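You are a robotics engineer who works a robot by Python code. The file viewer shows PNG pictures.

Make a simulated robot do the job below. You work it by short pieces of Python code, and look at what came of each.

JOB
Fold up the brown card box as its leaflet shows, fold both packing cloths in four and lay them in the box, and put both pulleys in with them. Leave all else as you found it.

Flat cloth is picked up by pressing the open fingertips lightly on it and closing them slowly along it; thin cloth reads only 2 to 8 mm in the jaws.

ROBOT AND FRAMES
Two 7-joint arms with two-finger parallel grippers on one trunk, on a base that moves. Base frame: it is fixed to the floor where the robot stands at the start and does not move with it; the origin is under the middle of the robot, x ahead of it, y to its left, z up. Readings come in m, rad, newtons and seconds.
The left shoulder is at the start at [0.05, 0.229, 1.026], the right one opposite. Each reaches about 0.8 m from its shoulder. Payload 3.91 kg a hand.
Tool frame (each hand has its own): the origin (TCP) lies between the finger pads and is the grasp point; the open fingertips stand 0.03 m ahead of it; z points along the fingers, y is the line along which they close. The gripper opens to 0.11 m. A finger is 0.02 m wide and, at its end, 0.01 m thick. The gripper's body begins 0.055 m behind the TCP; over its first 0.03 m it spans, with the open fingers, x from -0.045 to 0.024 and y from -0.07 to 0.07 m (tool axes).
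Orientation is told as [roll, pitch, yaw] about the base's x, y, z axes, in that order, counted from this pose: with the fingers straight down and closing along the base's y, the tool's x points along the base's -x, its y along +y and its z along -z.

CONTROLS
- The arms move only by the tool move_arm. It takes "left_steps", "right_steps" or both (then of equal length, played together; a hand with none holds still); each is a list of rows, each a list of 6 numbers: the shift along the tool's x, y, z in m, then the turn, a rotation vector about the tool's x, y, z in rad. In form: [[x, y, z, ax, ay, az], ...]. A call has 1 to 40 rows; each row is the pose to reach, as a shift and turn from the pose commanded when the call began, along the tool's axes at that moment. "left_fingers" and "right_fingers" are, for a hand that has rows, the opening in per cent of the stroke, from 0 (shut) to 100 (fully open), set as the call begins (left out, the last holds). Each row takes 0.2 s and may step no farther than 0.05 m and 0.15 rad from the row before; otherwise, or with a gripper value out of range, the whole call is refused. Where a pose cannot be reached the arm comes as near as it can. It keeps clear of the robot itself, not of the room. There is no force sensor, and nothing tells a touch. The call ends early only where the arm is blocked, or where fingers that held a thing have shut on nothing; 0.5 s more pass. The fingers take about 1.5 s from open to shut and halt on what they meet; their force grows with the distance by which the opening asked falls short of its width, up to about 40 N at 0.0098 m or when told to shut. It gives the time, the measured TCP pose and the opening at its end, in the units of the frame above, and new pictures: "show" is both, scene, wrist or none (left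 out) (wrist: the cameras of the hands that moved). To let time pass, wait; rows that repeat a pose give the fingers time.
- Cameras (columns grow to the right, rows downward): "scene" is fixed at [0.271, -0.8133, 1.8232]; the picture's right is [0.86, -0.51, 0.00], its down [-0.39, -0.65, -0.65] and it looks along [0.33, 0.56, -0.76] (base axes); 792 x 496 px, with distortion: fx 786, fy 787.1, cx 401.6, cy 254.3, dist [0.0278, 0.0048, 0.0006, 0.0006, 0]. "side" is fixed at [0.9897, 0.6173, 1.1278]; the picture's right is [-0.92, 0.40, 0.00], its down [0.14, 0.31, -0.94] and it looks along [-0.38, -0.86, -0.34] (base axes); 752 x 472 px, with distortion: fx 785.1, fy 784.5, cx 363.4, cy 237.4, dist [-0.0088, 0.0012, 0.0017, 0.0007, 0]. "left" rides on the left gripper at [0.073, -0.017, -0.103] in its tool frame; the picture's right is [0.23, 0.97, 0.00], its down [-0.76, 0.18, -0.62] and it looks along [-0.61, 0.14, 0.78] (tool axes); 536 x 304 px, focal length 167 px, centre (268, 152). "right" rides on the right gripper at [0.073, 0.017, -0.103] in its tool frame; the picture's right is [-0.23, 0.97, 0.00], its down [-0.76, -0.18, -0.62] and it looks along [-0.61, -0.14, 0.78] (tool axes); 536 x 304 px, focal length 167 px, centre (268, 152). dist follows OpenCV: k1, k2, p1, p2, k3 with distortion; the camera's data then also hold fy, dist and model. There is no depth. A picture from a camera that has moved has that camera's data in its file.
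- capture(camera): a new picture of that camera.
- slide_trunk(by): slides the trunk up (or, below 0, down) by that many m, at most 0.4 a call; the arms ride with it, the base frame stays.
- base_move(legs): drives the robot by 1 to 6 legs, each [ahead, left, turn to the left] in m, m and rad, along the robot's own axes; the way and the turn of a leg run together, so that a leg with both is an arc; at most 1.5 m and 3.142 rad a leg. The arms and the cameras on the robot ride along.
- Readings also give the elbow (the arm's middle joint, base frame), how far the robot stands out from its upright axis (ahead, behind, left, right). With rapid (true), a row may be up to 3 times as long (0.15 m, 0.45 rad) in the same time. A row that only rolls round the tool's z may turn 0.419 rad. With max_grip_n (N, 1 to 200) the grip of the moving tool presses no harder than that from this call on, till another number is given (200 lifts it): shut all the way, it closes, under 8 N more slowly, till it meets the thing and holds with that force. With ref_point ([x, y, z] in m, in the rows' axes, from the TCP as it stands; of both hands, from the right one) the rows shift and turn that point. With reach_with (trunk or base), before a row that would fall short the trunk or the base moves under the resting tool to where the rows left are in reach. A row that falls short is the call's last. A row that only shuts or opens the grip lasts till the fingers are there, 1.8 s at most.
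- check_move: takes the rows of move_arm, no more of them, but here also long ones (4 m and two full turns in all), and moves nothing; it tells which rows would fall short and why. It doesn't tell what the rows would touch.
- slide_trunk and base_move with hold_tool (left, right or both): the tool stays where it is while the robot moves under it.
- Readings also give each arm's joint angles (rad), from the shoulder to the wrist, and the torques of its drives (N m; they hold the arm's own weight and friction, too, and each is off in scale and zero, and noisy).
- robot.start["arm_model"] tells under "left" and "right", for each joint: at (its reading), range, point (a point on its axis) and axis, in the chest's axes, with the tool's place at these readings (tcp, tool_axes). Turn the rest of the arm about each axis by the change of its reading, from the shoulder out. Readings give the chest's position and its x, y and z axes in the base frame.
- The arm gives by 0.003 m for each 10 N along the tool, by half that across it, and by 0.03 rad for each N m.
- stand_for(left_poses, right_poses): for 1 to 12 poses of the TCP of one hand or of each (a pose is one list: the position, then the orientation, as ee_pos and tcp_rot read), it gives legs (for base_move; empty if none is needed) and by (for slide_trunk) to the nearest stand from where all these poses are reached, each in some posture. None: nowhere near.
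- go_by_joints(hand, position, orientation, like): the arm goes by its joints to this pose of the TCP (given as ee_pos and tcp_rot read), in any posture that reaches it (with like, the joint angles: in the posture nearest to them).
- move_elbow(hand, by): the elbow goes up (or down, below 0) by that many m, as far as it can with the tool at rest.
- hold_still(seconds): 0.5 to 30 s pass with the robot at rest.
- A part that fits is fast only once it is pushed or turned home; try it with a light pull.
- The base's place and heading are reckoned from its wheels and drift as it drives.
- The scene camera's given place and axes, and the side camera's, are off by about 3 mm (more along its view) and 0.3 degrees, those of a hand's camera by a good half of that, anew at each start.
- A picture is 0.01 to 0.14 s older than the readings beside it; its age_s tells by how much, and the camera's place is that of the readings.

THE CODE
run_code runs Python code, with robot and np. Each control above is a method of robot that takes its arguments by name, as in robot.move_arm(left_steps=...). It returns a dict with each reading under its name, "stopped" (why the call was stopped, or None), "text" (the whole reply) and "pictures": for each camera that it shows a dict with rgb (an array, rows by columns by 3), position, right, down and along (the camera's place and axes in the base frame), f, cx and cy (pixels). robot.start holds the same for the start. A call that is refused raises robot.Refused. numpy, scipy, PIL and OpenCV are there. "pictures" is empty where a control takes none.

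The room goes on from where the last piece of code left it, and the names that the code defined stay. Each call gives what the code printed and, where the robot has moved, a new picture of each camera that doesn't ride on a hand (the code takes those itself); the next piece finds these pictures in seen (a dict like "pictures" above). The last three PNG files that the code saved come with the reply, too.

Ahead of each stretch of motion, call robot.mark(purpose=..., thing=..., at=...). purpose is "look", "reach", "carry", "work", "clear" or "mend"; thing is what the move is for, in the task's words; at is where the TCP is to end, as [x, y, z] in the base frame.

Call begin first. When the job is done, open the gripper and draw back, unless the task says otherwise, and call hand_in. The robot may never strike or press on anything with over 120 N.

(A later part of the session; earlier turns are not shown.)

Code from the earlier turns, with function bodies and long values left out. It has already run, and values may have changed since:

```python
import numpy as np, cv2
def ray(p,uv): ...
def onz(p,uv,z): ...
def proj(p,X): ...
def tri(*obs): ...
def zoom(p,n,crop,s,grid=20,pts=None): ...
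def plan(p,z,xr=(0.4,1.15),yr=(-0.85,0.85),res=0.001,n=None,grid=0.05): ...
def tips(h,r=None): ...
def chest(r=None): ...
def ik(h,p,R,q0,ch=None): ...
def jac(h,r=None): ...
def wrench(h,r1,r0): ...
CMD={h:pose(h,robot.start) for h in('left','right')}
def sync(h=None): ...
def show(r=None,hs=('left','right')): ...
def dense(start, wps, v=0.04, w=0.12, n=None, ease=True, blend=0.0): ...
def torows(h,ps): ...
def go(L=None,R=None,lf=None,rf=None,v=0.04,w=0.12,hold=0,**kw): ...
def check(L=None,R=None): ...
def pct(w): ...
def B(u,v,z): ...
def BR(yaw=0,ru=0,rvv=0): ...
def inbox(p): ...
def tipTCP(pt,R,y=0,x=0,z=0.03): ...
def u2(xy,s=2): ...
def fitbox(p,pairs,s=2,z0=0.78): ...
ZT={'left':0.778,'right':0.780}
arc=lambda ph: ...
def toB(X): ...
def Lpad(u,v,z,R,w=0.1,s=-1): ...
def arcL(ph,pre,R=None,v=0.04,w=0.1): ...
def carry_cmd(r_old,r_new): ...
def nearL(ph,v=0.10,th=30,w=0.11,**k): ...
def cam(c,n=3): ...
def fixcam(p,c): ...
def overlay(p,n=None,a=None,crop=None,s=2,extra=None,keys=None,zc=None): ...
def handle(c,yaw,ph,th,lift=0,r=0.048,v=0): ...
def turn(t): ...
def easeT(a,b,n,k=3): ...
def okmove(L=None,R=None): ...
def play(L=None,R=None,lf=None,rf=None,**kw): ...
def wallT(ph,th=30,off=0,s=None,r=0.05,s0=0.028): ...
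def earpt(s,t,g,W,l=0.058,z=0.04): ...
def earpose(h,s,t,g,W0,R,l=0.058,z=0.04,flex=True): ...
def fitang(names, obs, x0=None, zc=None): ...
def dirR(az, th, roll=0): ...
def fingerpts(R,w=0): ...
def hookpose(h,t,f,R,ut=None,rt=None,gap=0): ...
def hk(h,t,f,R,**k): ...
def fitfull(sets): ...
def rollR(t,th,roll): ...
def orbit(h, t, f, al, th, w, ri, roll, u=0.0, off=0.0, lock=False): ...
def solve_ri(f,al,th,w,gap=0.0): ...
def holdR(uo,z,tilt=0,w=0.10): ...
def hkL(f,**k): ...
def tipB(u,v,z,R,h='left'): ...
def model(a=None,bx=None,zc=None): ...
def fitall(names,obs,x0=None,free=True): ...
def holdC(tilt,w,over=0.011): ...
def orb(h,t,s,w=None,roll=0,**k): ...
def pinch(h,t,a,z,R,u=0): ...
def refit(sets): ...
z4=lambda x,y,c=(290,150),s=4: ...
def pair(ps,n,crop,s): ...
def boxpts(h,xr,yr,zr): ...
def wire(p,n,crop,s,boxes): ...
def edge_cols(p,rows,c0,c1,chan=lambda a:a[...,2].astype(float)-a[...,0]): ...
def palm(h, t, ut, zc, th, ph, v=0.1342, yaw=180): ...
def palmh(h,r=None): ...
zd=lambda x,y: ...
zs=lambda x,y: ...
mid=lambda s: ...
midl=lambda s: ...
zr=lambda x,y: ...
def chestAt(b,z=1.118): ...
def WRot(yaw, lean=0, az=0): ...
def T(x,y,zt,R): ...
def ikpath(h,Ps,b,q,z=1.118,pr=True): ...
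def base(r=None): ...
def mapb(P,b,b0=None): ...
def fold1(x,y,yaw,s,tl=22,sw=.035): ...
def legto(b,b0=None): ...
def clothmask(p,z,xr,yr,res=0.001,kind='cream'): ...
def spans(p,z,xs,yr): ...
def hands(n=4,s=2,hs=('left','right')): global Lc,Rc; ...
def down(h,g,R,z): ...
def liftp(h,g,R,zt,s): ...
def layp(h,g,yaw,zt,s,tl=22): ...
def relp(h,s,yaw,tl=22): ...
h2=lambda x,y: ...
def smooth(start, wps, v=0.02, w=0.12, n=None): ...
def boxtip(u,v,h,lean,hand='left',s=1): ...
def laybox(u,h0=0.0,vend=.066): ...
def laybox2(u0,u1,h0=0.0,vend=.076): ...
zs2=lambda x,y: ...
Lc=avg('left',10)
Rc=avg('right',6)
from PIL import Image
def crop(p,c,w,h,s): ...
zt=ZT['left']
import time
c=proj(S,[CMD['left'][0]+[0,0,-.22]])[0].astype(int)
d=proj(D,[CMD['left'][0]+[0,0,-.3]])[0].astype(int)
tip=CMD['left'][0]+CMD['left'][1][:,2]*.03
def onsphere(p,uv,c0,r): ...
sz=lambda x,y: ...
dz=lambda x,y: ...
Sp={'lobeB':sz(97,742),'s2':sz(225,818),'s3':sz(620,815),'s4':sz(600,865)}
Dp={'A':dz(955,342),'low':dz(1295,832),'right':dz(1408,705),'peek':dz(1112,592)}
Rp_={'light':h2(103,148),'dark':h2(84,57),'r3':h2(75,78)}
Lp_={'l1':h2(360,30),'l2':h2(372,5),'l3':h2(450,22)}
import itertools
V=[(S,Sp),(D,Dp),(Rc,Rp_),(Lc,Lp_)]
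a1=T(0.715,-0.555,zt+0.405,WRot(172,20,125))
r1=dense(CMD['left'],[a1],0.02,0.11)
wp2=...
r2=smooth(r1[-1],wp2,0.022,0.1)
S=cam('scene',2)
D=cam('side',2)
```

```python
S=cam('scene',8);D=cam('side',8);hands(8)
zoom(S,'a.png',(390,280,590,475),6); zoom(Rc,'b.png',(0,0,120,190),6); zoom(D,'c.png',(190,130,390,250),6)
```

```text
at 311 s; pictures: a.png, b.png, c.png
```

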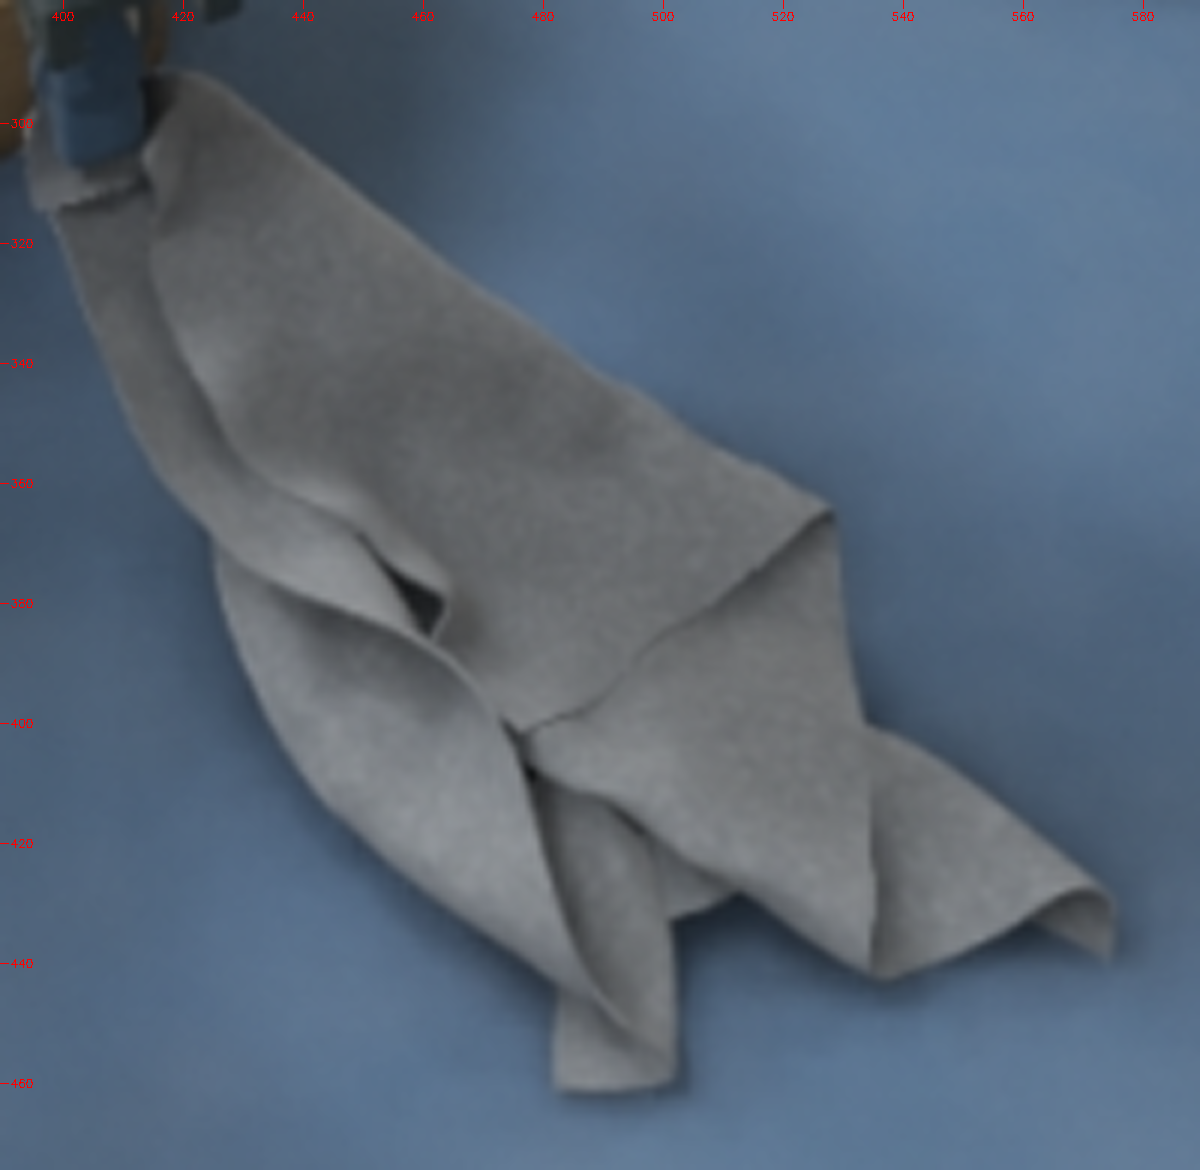

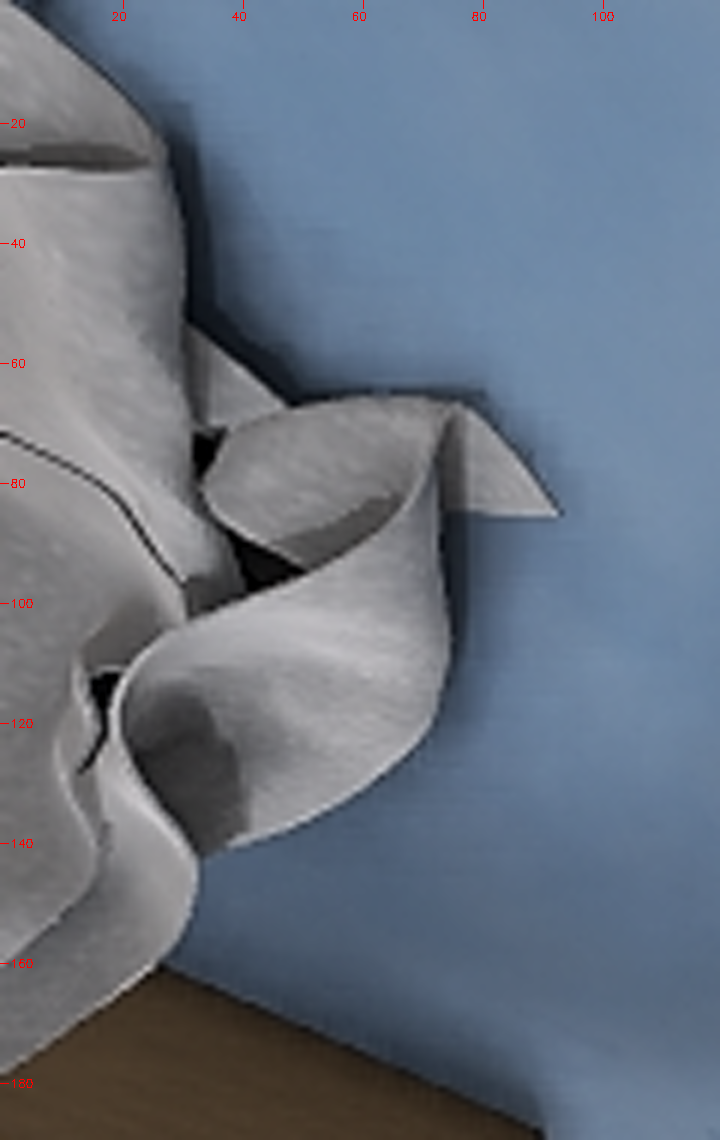

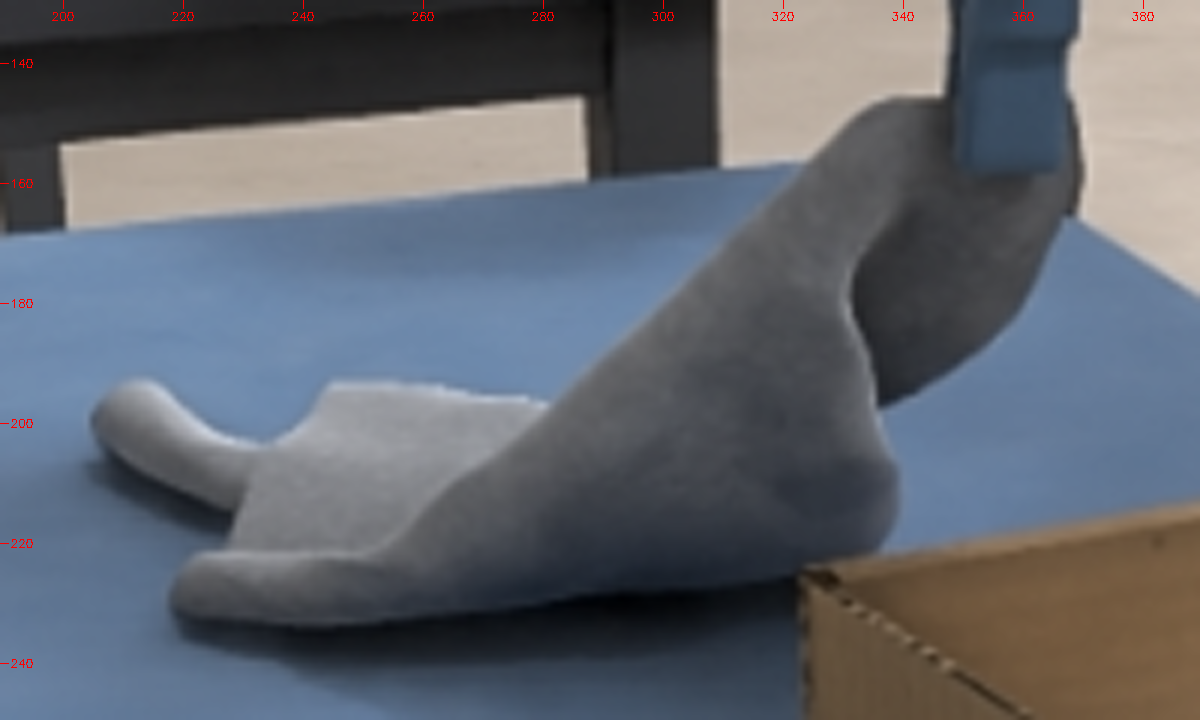

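```python
s6=lambda x,y:(390+x/6-.42,280+y/6-.42);r6=lambda x,y:(x/6-.42,y/6-.42)
c4s=onz(S,s6(555,1088),0.783);c4r=onz(Rc,r6(560,513),0.783);print(c4s,c4r)
S_=dict(S);S_['position']=np.array(S['position'])+(np.array(c4r)-np.array(c4s)).ravel()
def poly(P,n=200):
    P=np.array(P,float);d=np.r_[0,np.cumsum(np.linalg.norm(np.diff(P,axis=0),axis=1))];t=np.linspace(0,d[-1],n);return np.c_[np.interp(t,d,P[:,0]),np.interp(t,d,P[:,1])]
es=[(215,540),(300,592),(400,630),(460,672),(505,725),(525,780),(545,880),(575,960),(620,1025),(665,1070)]
er=poly([(185,915),(197,870),(160,810),(125,750),(122,700),(145,655),(200,620),(290,578),(370,535),(415,485),(440,420),(465,402)])
for a in es:
    o=[tri((S_,s6(*a)),(Rc,r6(*b))) for b in er];e=np.array([x[1][0] for x in o])
    idx=[i for i in range(len(e)) if e[i]<.002 and e[i]<=e[max(i-1,0)] and e[i]<=e[min(i+1,len(e)-1)]]
    print(a,[(er[i].round(),o[i][0].round(3)) for i in idx],e.min().round(4))
print('C2',tri((S_,s6(522,733)),(Rc,r6(186,590))))
print('roll',tri((S_,s6(670,930)),(Rc,r6(290,405))))
```

```text
[ 0.6269978  -0.44520856  0.783     ] [ 0.63735222 -0.43933936  0.783     ]
(215, 540) [(array([195., 877.]), array([ 0.631, -0.297,  0.831]))] 0.0
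(300, 592) [(array([169., 825.]), array([ 0.639, -0.322,  0.836]))] 0.0
(400, 630) [(array([124., 737.]), array([ 0.655, -0.342,  0.834])), (array([266., 589.]), array([ 0.688, -0.301,  0.748])), (array([442., 419.]), array([ 0.757, -0.212,  0.56 ]))] 0.0
(460, 672) [(array([147., 654.]), array([ 0.667, -0.352,  0.819]))] 0.0001
(505, 725) [(array([147., 654.]), array([ 0.66 , -0.377,  0.835]))] 0.0013
(525, 780) [(array([144., 656.]), array([ 0.652, -0.397,  0.848])), (array([150., 652.]), array([ 0.653, -0.396,  0.846]))] 0.0
(545, 880) [(array([131., 760.]), array([ 0.625, -0.438,  0.893])), (array([313., 565.]), array([ 0.655, -0.405,  0.812])), (array([434., 435.]), array([ 0.689, -0.369,  0.72 ])), (array([465., 402.]), array([ 0.701, -0.356,  0.689]))] 0.0
(575, 960) [(array([151., 794.]), array([ 0.613, -0.464,  0.912])), (array([372., 532.]), array([ 0.651, -0.425,  0.811]))] 0.0
(620, 1025) [(array([149., 791.]), array([ 0.609, -0.485,  0.923])), (array([413., 487.]), array([ 0.651, -0.443,  0.809])), (array([465., 402.]), array([ 0.671, -0.425,  0.758]))] 0.0
(665, 1070) [(array([134., 766.]), array([ 0.609, -0.5  ,  0.93 ])), (array([326., 559.]), array([ 0.632, -0.478,  0.866])), (array([431., 445.]), array([ 0.653, -0.458,  0.809])), (array([465., 402.]), array([ 0.663, -0.449,  0.783]))] 0.0
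C2 (array([ 0.67186694, -0.37012961,  0.81128608]), [0.001206897771297346, 0.001206897771297298])
roll (array([ 0.68045181, -0.42419209,  0.79394495]), [0.00036511753559739476, 0.0003651175355975035])
at 311 s; pictures: none, as the robot has not moved
```

```python
robot.mark(purpose='mend',thing='grey packing cloth',at=[0.65,-0.434,0.825])
Rw=smooth(CMD['right'],[(np.array([0.60,-0.53,0.925]),WRot(112)),(np.array([0.65,-0.436,0.868]),WRot(90))],0.032,0.13)
print(len(Rw))
play(None,Rw,None,pct(0.032))
hands(4,hs=('right',));S=cam('scene',2)
zoom(Rc,'a.png',(170,0,370,140),6)
```

```text
13
t 314.4 stopped None
  right [ 0.6492 -0.4371  0.8677] err mm [-0.8 -1.1 -0.3] rot err [-0.005  0.005  0.001] w 0.0322 
     q [1.417, 0.058, -1.569, 1.299, -1.716, 1.531, 2.374] tq [16.0, -0.6, 4.09, 1.3, 0.03, 0.07, -0.02] elb [0.428, -0.6379, 1.0752]
at 314 s; pictures: scene, side, r.png, a.png
```

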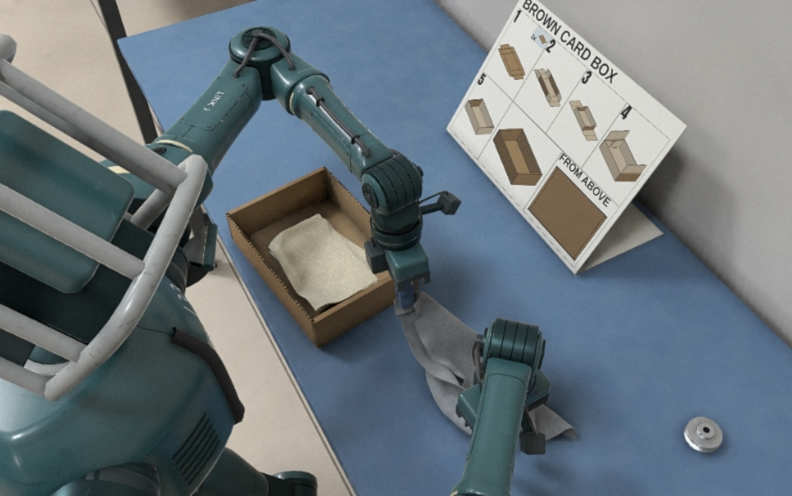

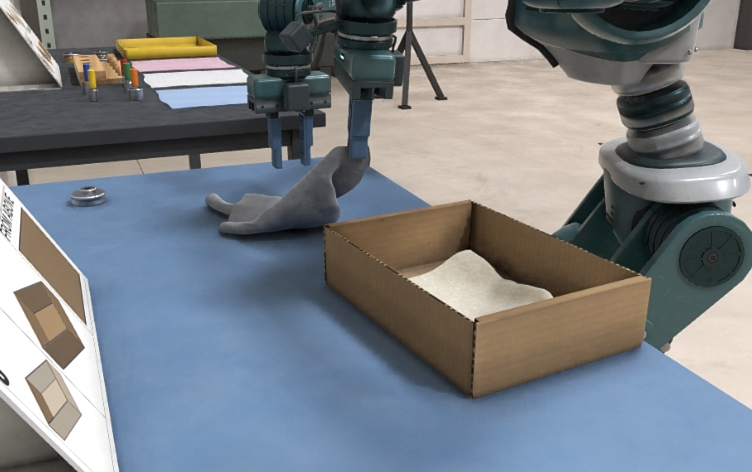

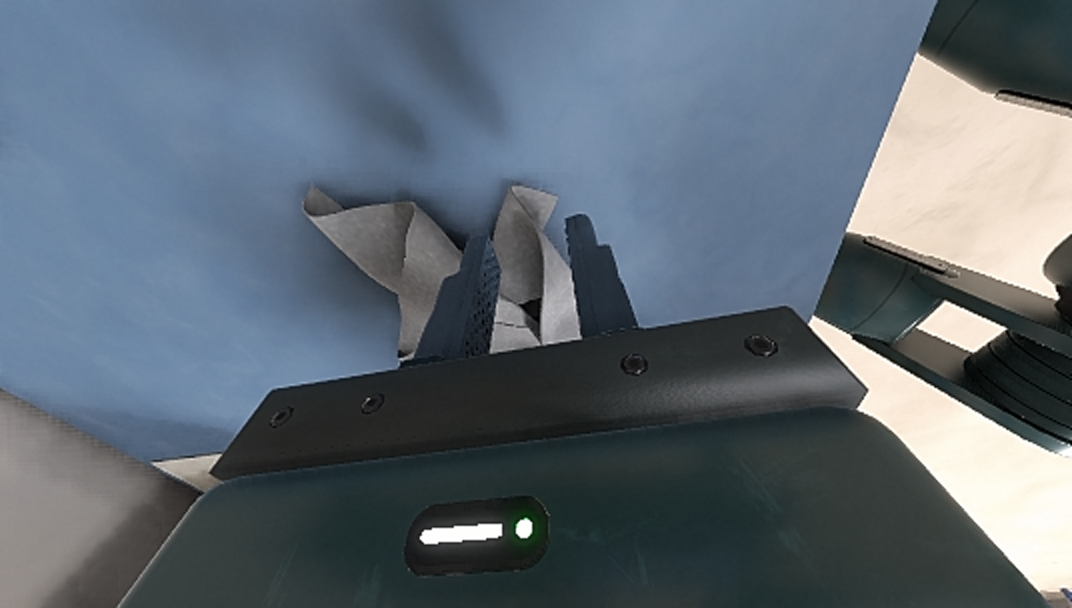

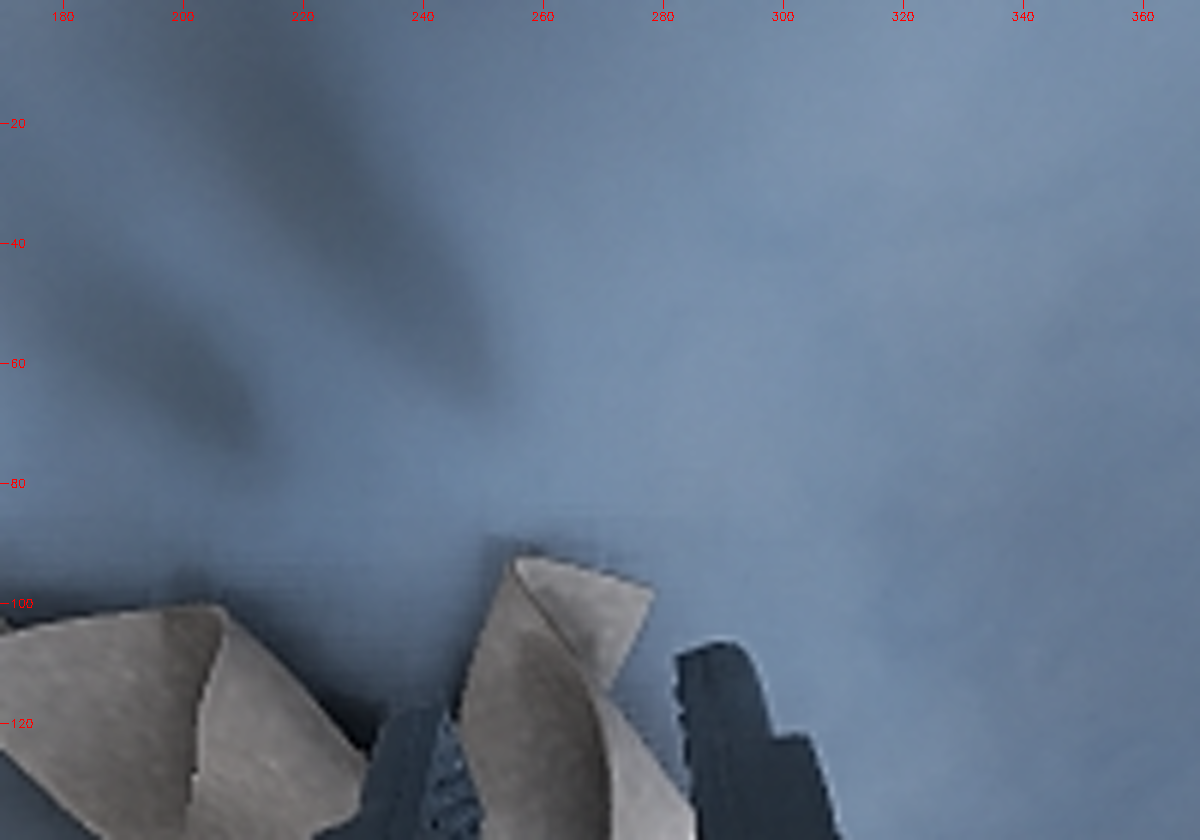

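```python
for uv,z in [((278,98),.783),((255.5,93),.792),((262,104),.805),((269,115),.81),((271,126),.811),((271.5,138),.812),((246,118),.795)]: print(uv,np.round(onz(Rc,uv,z),4))
```

```text
(278, 98) [ 0.6348 -0.4392  0.783 ]
(255.5, 93) [ 0.6571 -0.4534  0.792 ]
(262, 104) [ 0.6518 -0.4451  0.805 ]
(269, 115) [ 0.647  -0.4337  0.81  ]
(271, 126) [ 0.6476 -0.421   0.811 ]
(271.5, 138) [ 0.6503 -0.4063  0.812 ]
(246, 118) [ 0.6752 -0.4291  0.795 ]
at 314 s; pictures: none, as the robot has not moved
```

```python
Rw=dense(CMD['right'],[(np.array([0.6475,-0.429,0.845]),WRot(90)),(np.array([0.6475,-0.429,0.822]),WRot(90))],0.02,0.1,n=4)
play(None,Rw)
play(None,[CMD['right']]*4,None,0,max_grip_n=18)
hands(2,hs=('right',))
# reach for the flat lay
for xr,yr in[(0.80,-0.55),(0.78,-0.55)]:
    for l in(10,20):
        P_=T(xr,yr,ZT['right']+0.25,WRot(90,l,180));print(xr,l,okmove(None,dense(CMD['right'],[P_],0.04,0.14)))
```

```text
t 315.6 stopped None
  right [ 0.6465 -0.4299  0.8212] err mm [-1.  -0.9 -0.8] rot err [-0.006  0.007  0.001] w 0.0322 
     q [1.344, 0.033, -1.618, 1.258, -1.77, 1.459, 2.374] tq [14.53, -0.72, 3.65, 1.54, -0.08, -0.1, -0.08] elb [0.427, -0.629, 1.051]
t 318.2 stopped None
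  right [ 0.6464 -0.4302  0.8216] err mm [-1.1 -1.2 -0.4] rot err [-0.006  0.007  0.   ] w 0.0019 
     q [1.344, 0.035, -1.618, 1.26, -1.77, 1.459, 2.374] tq [15.45, -0.97, 3.88, 1.27, 0.0, 0.04, -0.03] elb [0.4271, -0.6302, 1.0509]
0.8 10 (False, 'right hand would fall short: row 9, 10 (row 9: the arm is stretched; short by 0.01 m and 0.0 rad; no clear posture reaches the last pose from here; it does with the base 0.1 m ahead and 0.0 to the left; it does with the tool turned by [0.0, -0.524, 0.0] rad about the base axes; with reach_with the robot looks for a place from which the rows are in reach)')
0.8 20 (True, 'every row is in reach')
0.78 10 (True, 'every row is in reach')
0.78 20 (True, 'every row is in reach')
at 318 s; pictures: scene, side, r.png
```

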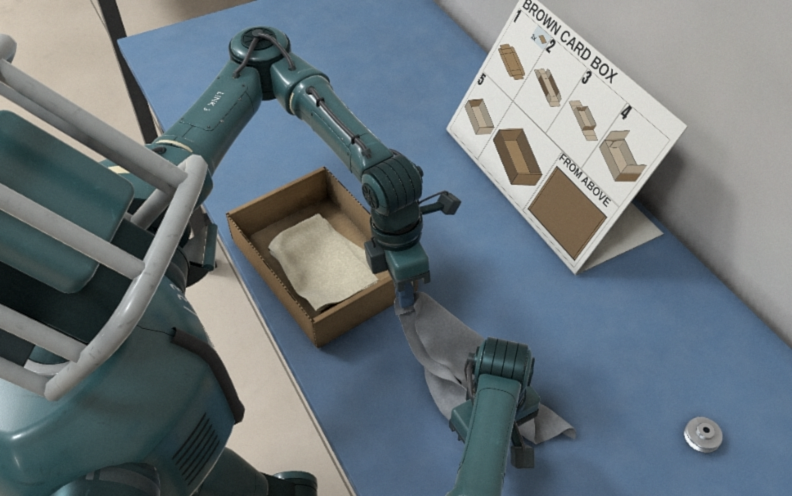

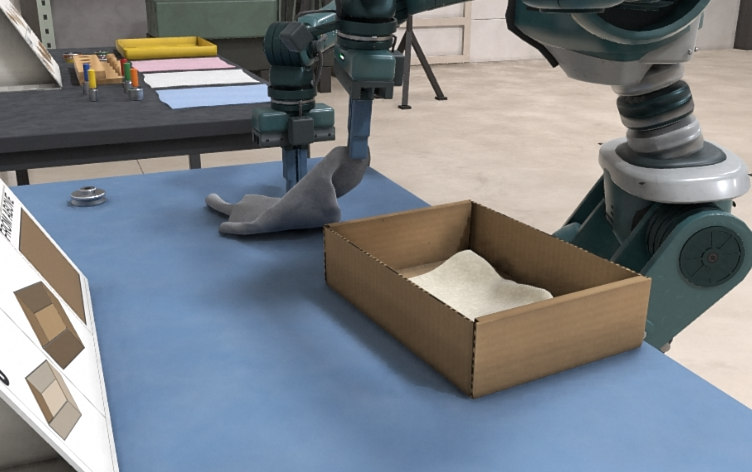

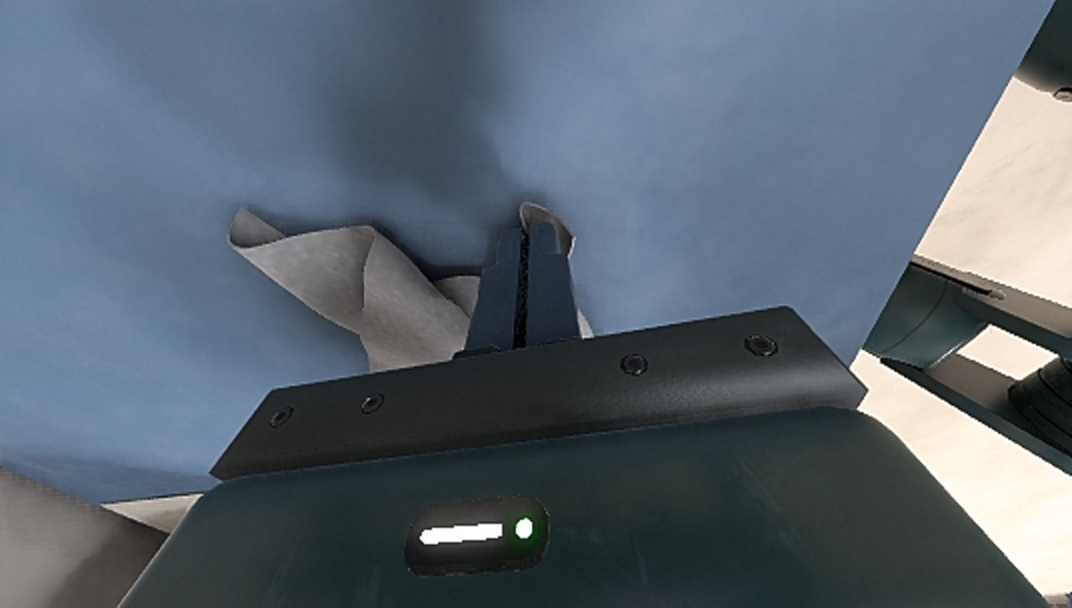

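```python
robot.mark(purpose='mend',thing='grey packing cloth',at=[0.78,-0.49,1.09])
zl,zr=ZT['left'],ZT['right']
Lw=smooth(CMD['left'],[T(0.66,-0.222,zl+0.17,WRot(173,6,140)),T(0.73,-0.238,zl+0.25,WRot(178,10,170)),T(0.785,-0.245,zl+0.285,WRot(180,13,180))],0.02,0.1,n=19)
Rw=smooth(CMD['right'],[T(0.652,-0.445,zr+0.085,WRot(90,3,180)),T(0.72,-0.485,zr+0.22,WRot(90,9,180)),T(0.785,-0.497,zr+0.285,WRot(90,13,180))],0.02,0.1,n=19)
print([round(float(np.linalg.norm((a[0]+a[1][:,2]*.03)-(b[0]+b[1][:,2]*.03))),3) for a,b in zip(Lw,Rw)])
play(Lw,Rw)
time.sleep(2.5)
S=cam('scene',1);D=cam('side',1);hands(1)
m=(CMD['left'][0]+CMD['right'][0])/2
c=proj(S,[m+[0,0,-.15]])[0].astype(int);d=proj(D,[m+[0,0,-.15]])[0].astype(int)
Image.fromarray(np.hstack([crop(S,c,280,300,3),crop(D,d,220,300,3)])).save('a.png')
```

```text
[0.239, 0.238, 0.238, 0.237, 0.238, 0.238, 0.239, 0.241, 0.243, 0.244, 0.246, 0.248, 0.249, 0.25, 0.25, 0.251, 0.252, 0.252, 0.252]
t 322.5 stopped None
  left [ 0.7781 -0.2454  1.0929] err mm [-0.2 -0.4  0.7] rot err [-0.    -0.007 -0.003] w 0.0026 
     q [1.925, 0.873, -1.567, 1.642, 1.599, -1.742, -1.948] tq [11.44, -0.89, 5.84, -0.46, -0.19, 0.01, 0.03] elb [0.622, 0.0231, 1.198]
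  right [ 0.7775 -0.4971  1.0936] err mm [-0.8 -0.1 -0.6] rot err [-0.001  0.003  0.003] w 0.0019 
     q [1.82, -0.26, -1.386, 0.384, -1.641, 1.621, 1.782] tq [18.02, 1.06, 1.27, 0.13, -0.11, -0.4, -0.09] elb [0.449, -0.541, 1.1999]
crop origin 411 162 scale 3
crop origin 94 -44 scale 3
at 325 s; pictures: scene, side, l.png, r.png, a.png
```

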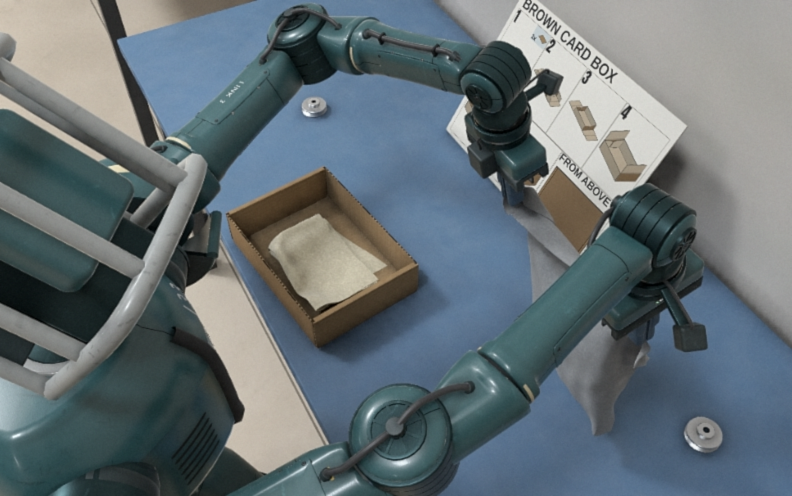

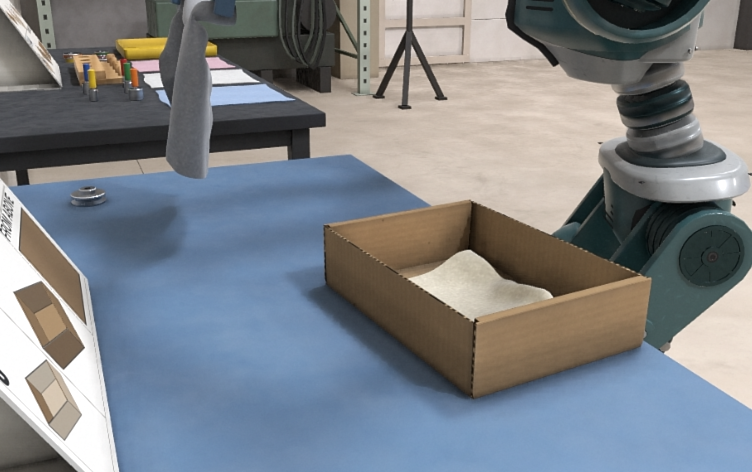

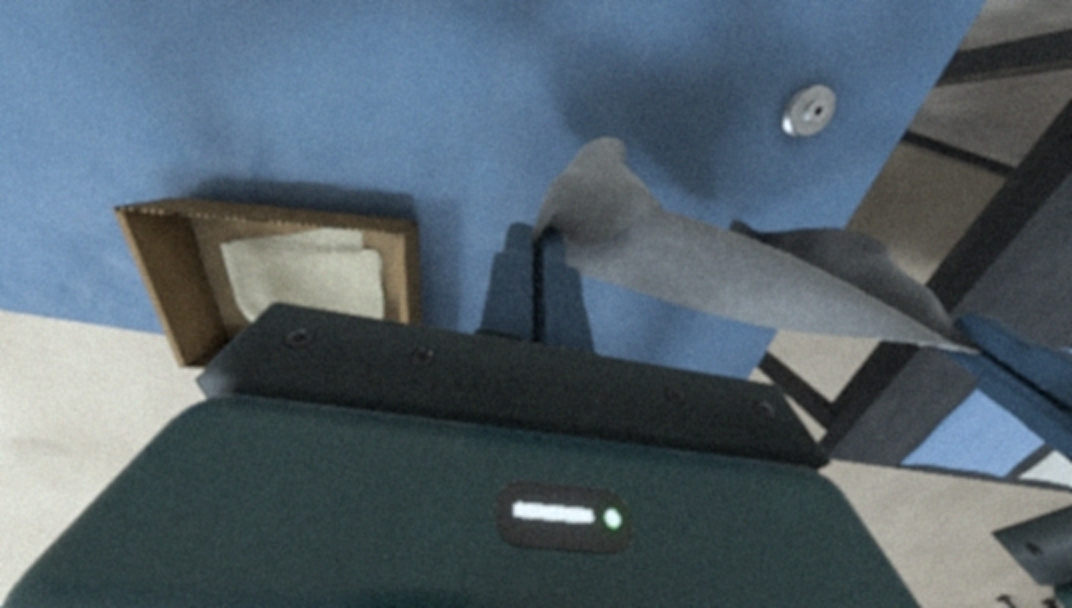

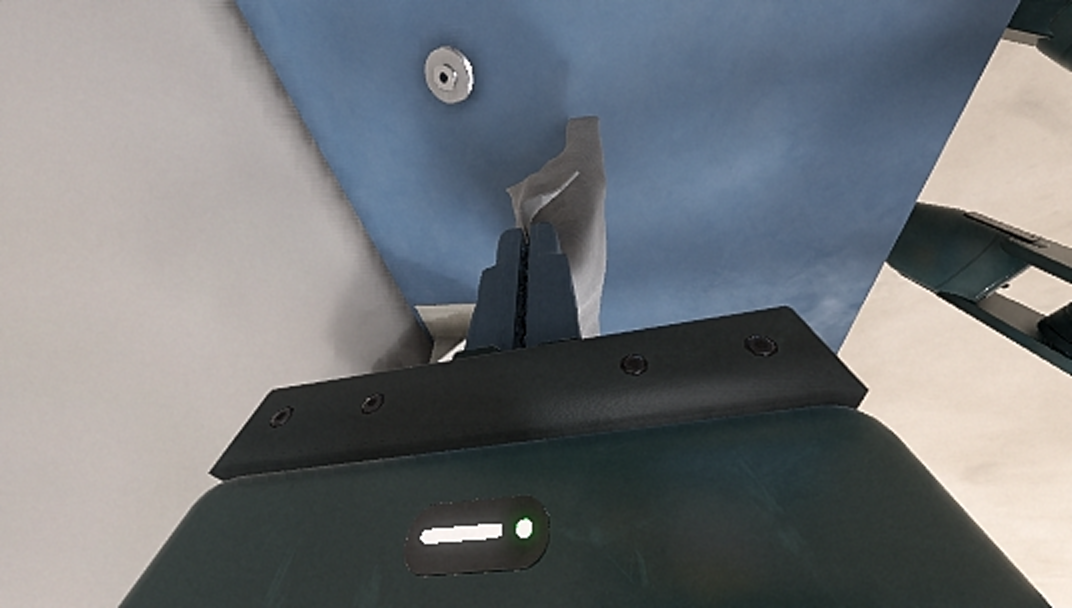

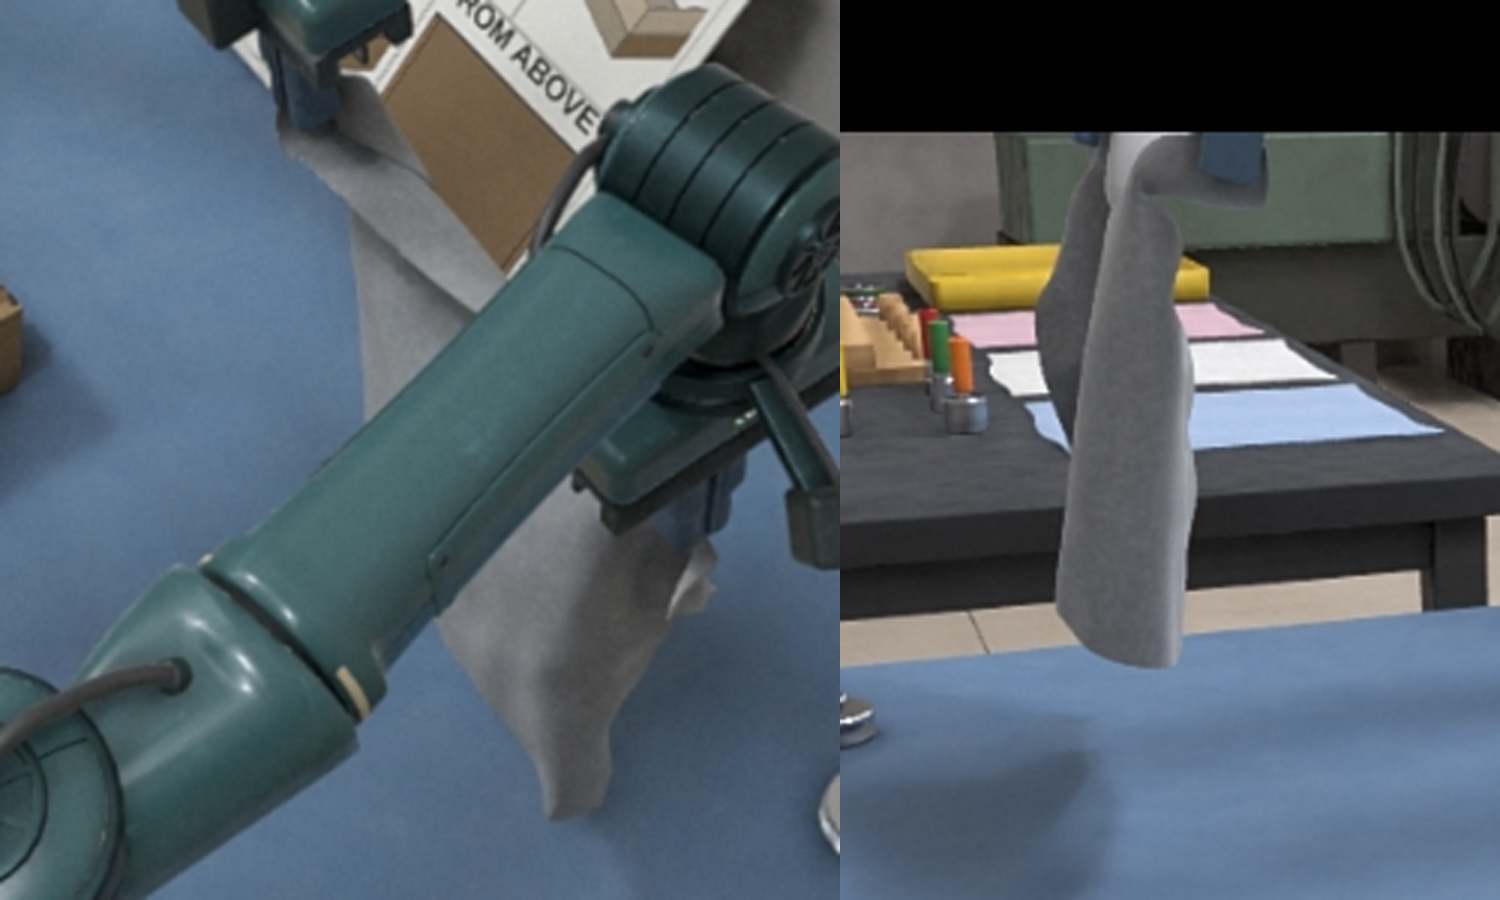

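```python
S=cam('scene',2);D=cam('side',2);hands(4)
zoom(Lc,'a.png',(255,55,500,190),5);zoom(Rc,'b.png',(230,45,330,175),7)
print(tri((Lc,h2(733,224)),(Rc,h2(507,189))))
for uv in[(570,117),(598,117),(507,189),(545,168)]: print(uv,np.round(onz(Rc,h2(*uv),0.815),3))
for uv in[(605,138),(627,150),(733,224)]: print(uv,np.round(onz(Lc,h2(*uv),0.815),3))
print(np.round(onz(S,(411+550/3,162+818/3),0.815),3),np.round(onz(S,(411+603/3,162+803/3),0.815),3))
print([onsphere(D,(94+(x-840)/3,-44+y/3),tips('left')[0] if 0 else CMD['left'][0]+CMD['left'][1][:,2]*.03,.24) for x,y in[(1175,665),(1058,605)]])
```

```text
(array([ 0.82746116, -0.46179845,  0.90129669]), [0.027892111757887618, 0.02789211175788747])
(570, 117) [ 0.803 -0.503  0.815]
(598, 117) [ 0.775 -0.498  0.815]
(507, 189) [ 0.89  -0.442  0.815]
(545, 168) [ 0.839 -0.458  0.815]
(605, 138) [ 0.852 -0.323  0.815]
(627, 150) [ 0.846 -0.35   0.815]
(733, 224) [ 0.797 -0.506  0.815]
[ 0.773 -0.504  0.815] [ 0.799 -0.511  0.815]
[[array([ 0.85 , -0.051,  0.938]), array([ 0.785, -0.36 ,  0.852])], [array([ 0.882, -0.052,  0.959]), array([ 0.828, -0.39 ,  0.877])]]
at 325 s; pictures: r.png, a.png, b.png
```

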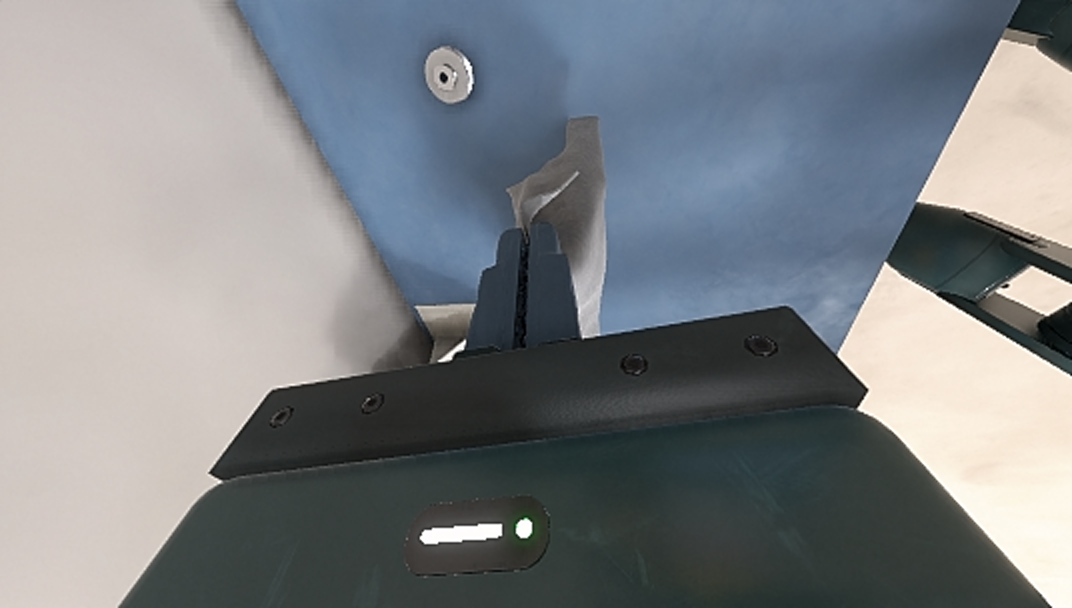

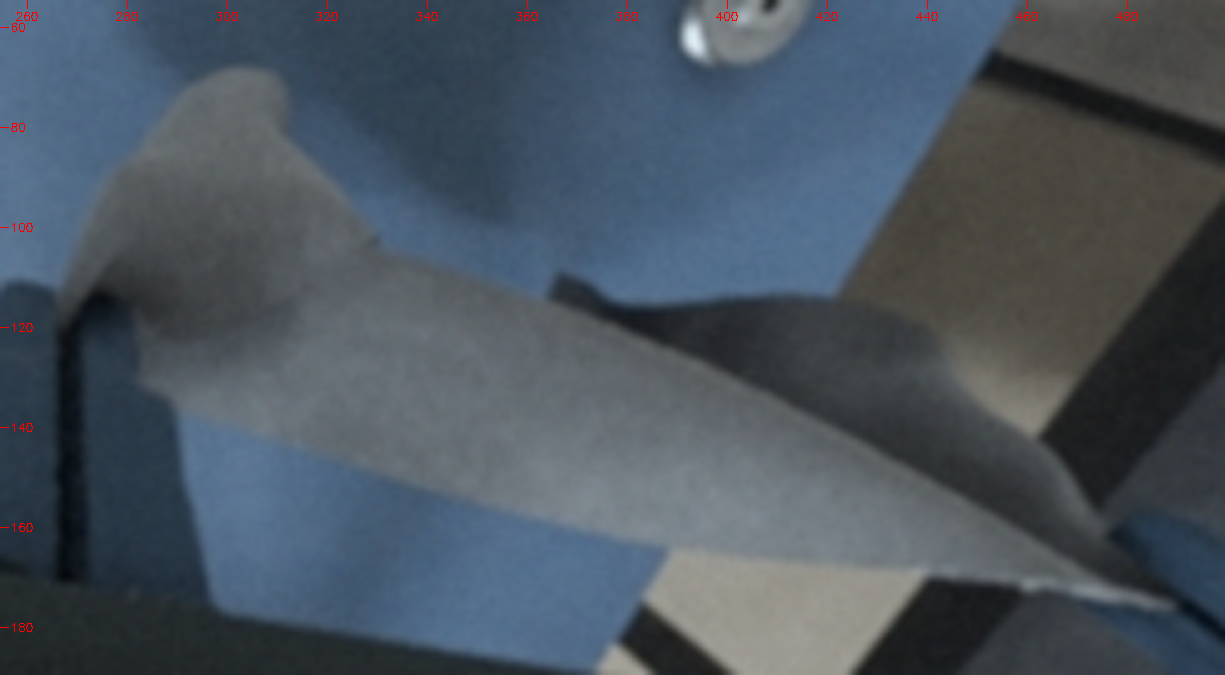

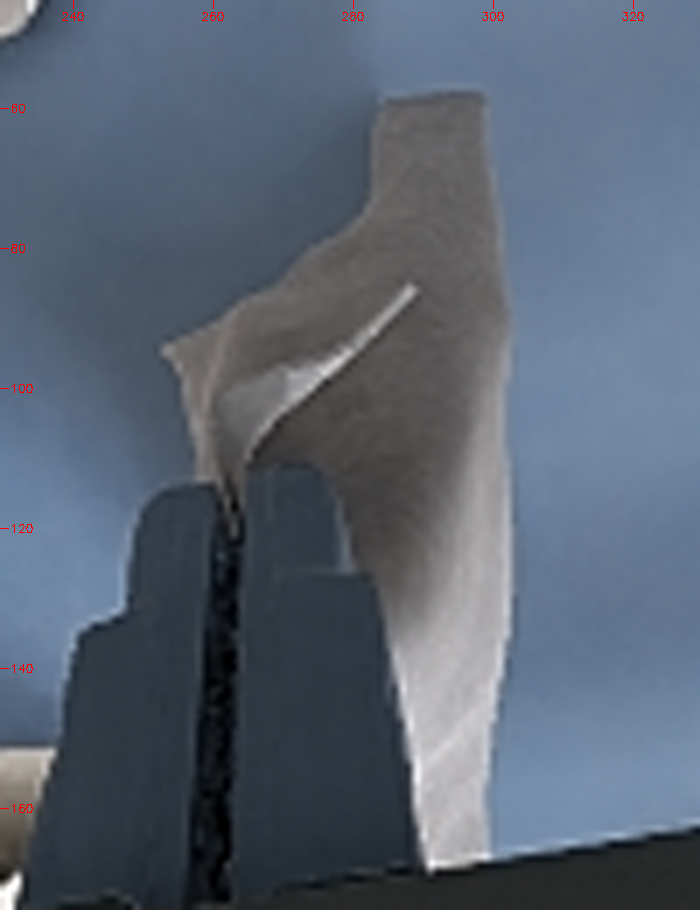

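```python
Pl=T(0.785,-0.245,zl+0.275,WRot(262,50,105));Pr=T(0.785,-0.497,zr+0.275,WRot(90,13,180))
def tipdense(start,wps,v=0.02,w=0.12,n=None):
    f=lambda P:(P[0]+P[1][:,2]*.03,P[1]);o=dense(f(start),[f(P) for P in wps],v,w,n);return [(p-R[:,2]*.03,R) for p,R in o]
Lw=tipdense(CMD['left'],[Pl],0.02,0.135);Rw=tipdense(CMD['right'],[Pr],n=len(Lw))
print(len(Lw));play(Lw,Rw)
time.sleep(2.5)
S=cam('scene',1);D=cam('side',1);hands(1)
Image.fromarray(np.hstack([crop(S,c,280,300,3),crop(D,d,220,300,3)])).save('a.png')
```

```text
16
t 328.8 stopped None
  left [ 0.7787 -0.2237  1.0727] err mm [-0.4 -0.9  0.4] rot err [-0.002 -0.004  0.005] w 0.0026 
     q [1.632, 1.36, -1.414, 1.84, 1.991, -0.965, -0.857] tq [7.67, 0.23, 6.5, -0.03, 0.24, 0.72, 0.0] elb [0.5479, 0.1399, 1.132]
  right [ 0.7781 -0.4967  1.0831] err mm [-0.2  0.3 -1.1] rot err [-0.001  0.003  0.003] w 0.0019 
     q [1.798, -0.236, -1.391, 0.44, -1.646, 1.607, 1.812] tq [17.46, 1.53, 1.56, 0.23, -0.15, -0.35, -0.04] elb [0.4491, -0.5498, 1.1938]
crop origin 411 162 scale 3
crop origin 94 -44 scale 3
at 331 s; pictures: scene, side, l.png, r.png, a.png
```

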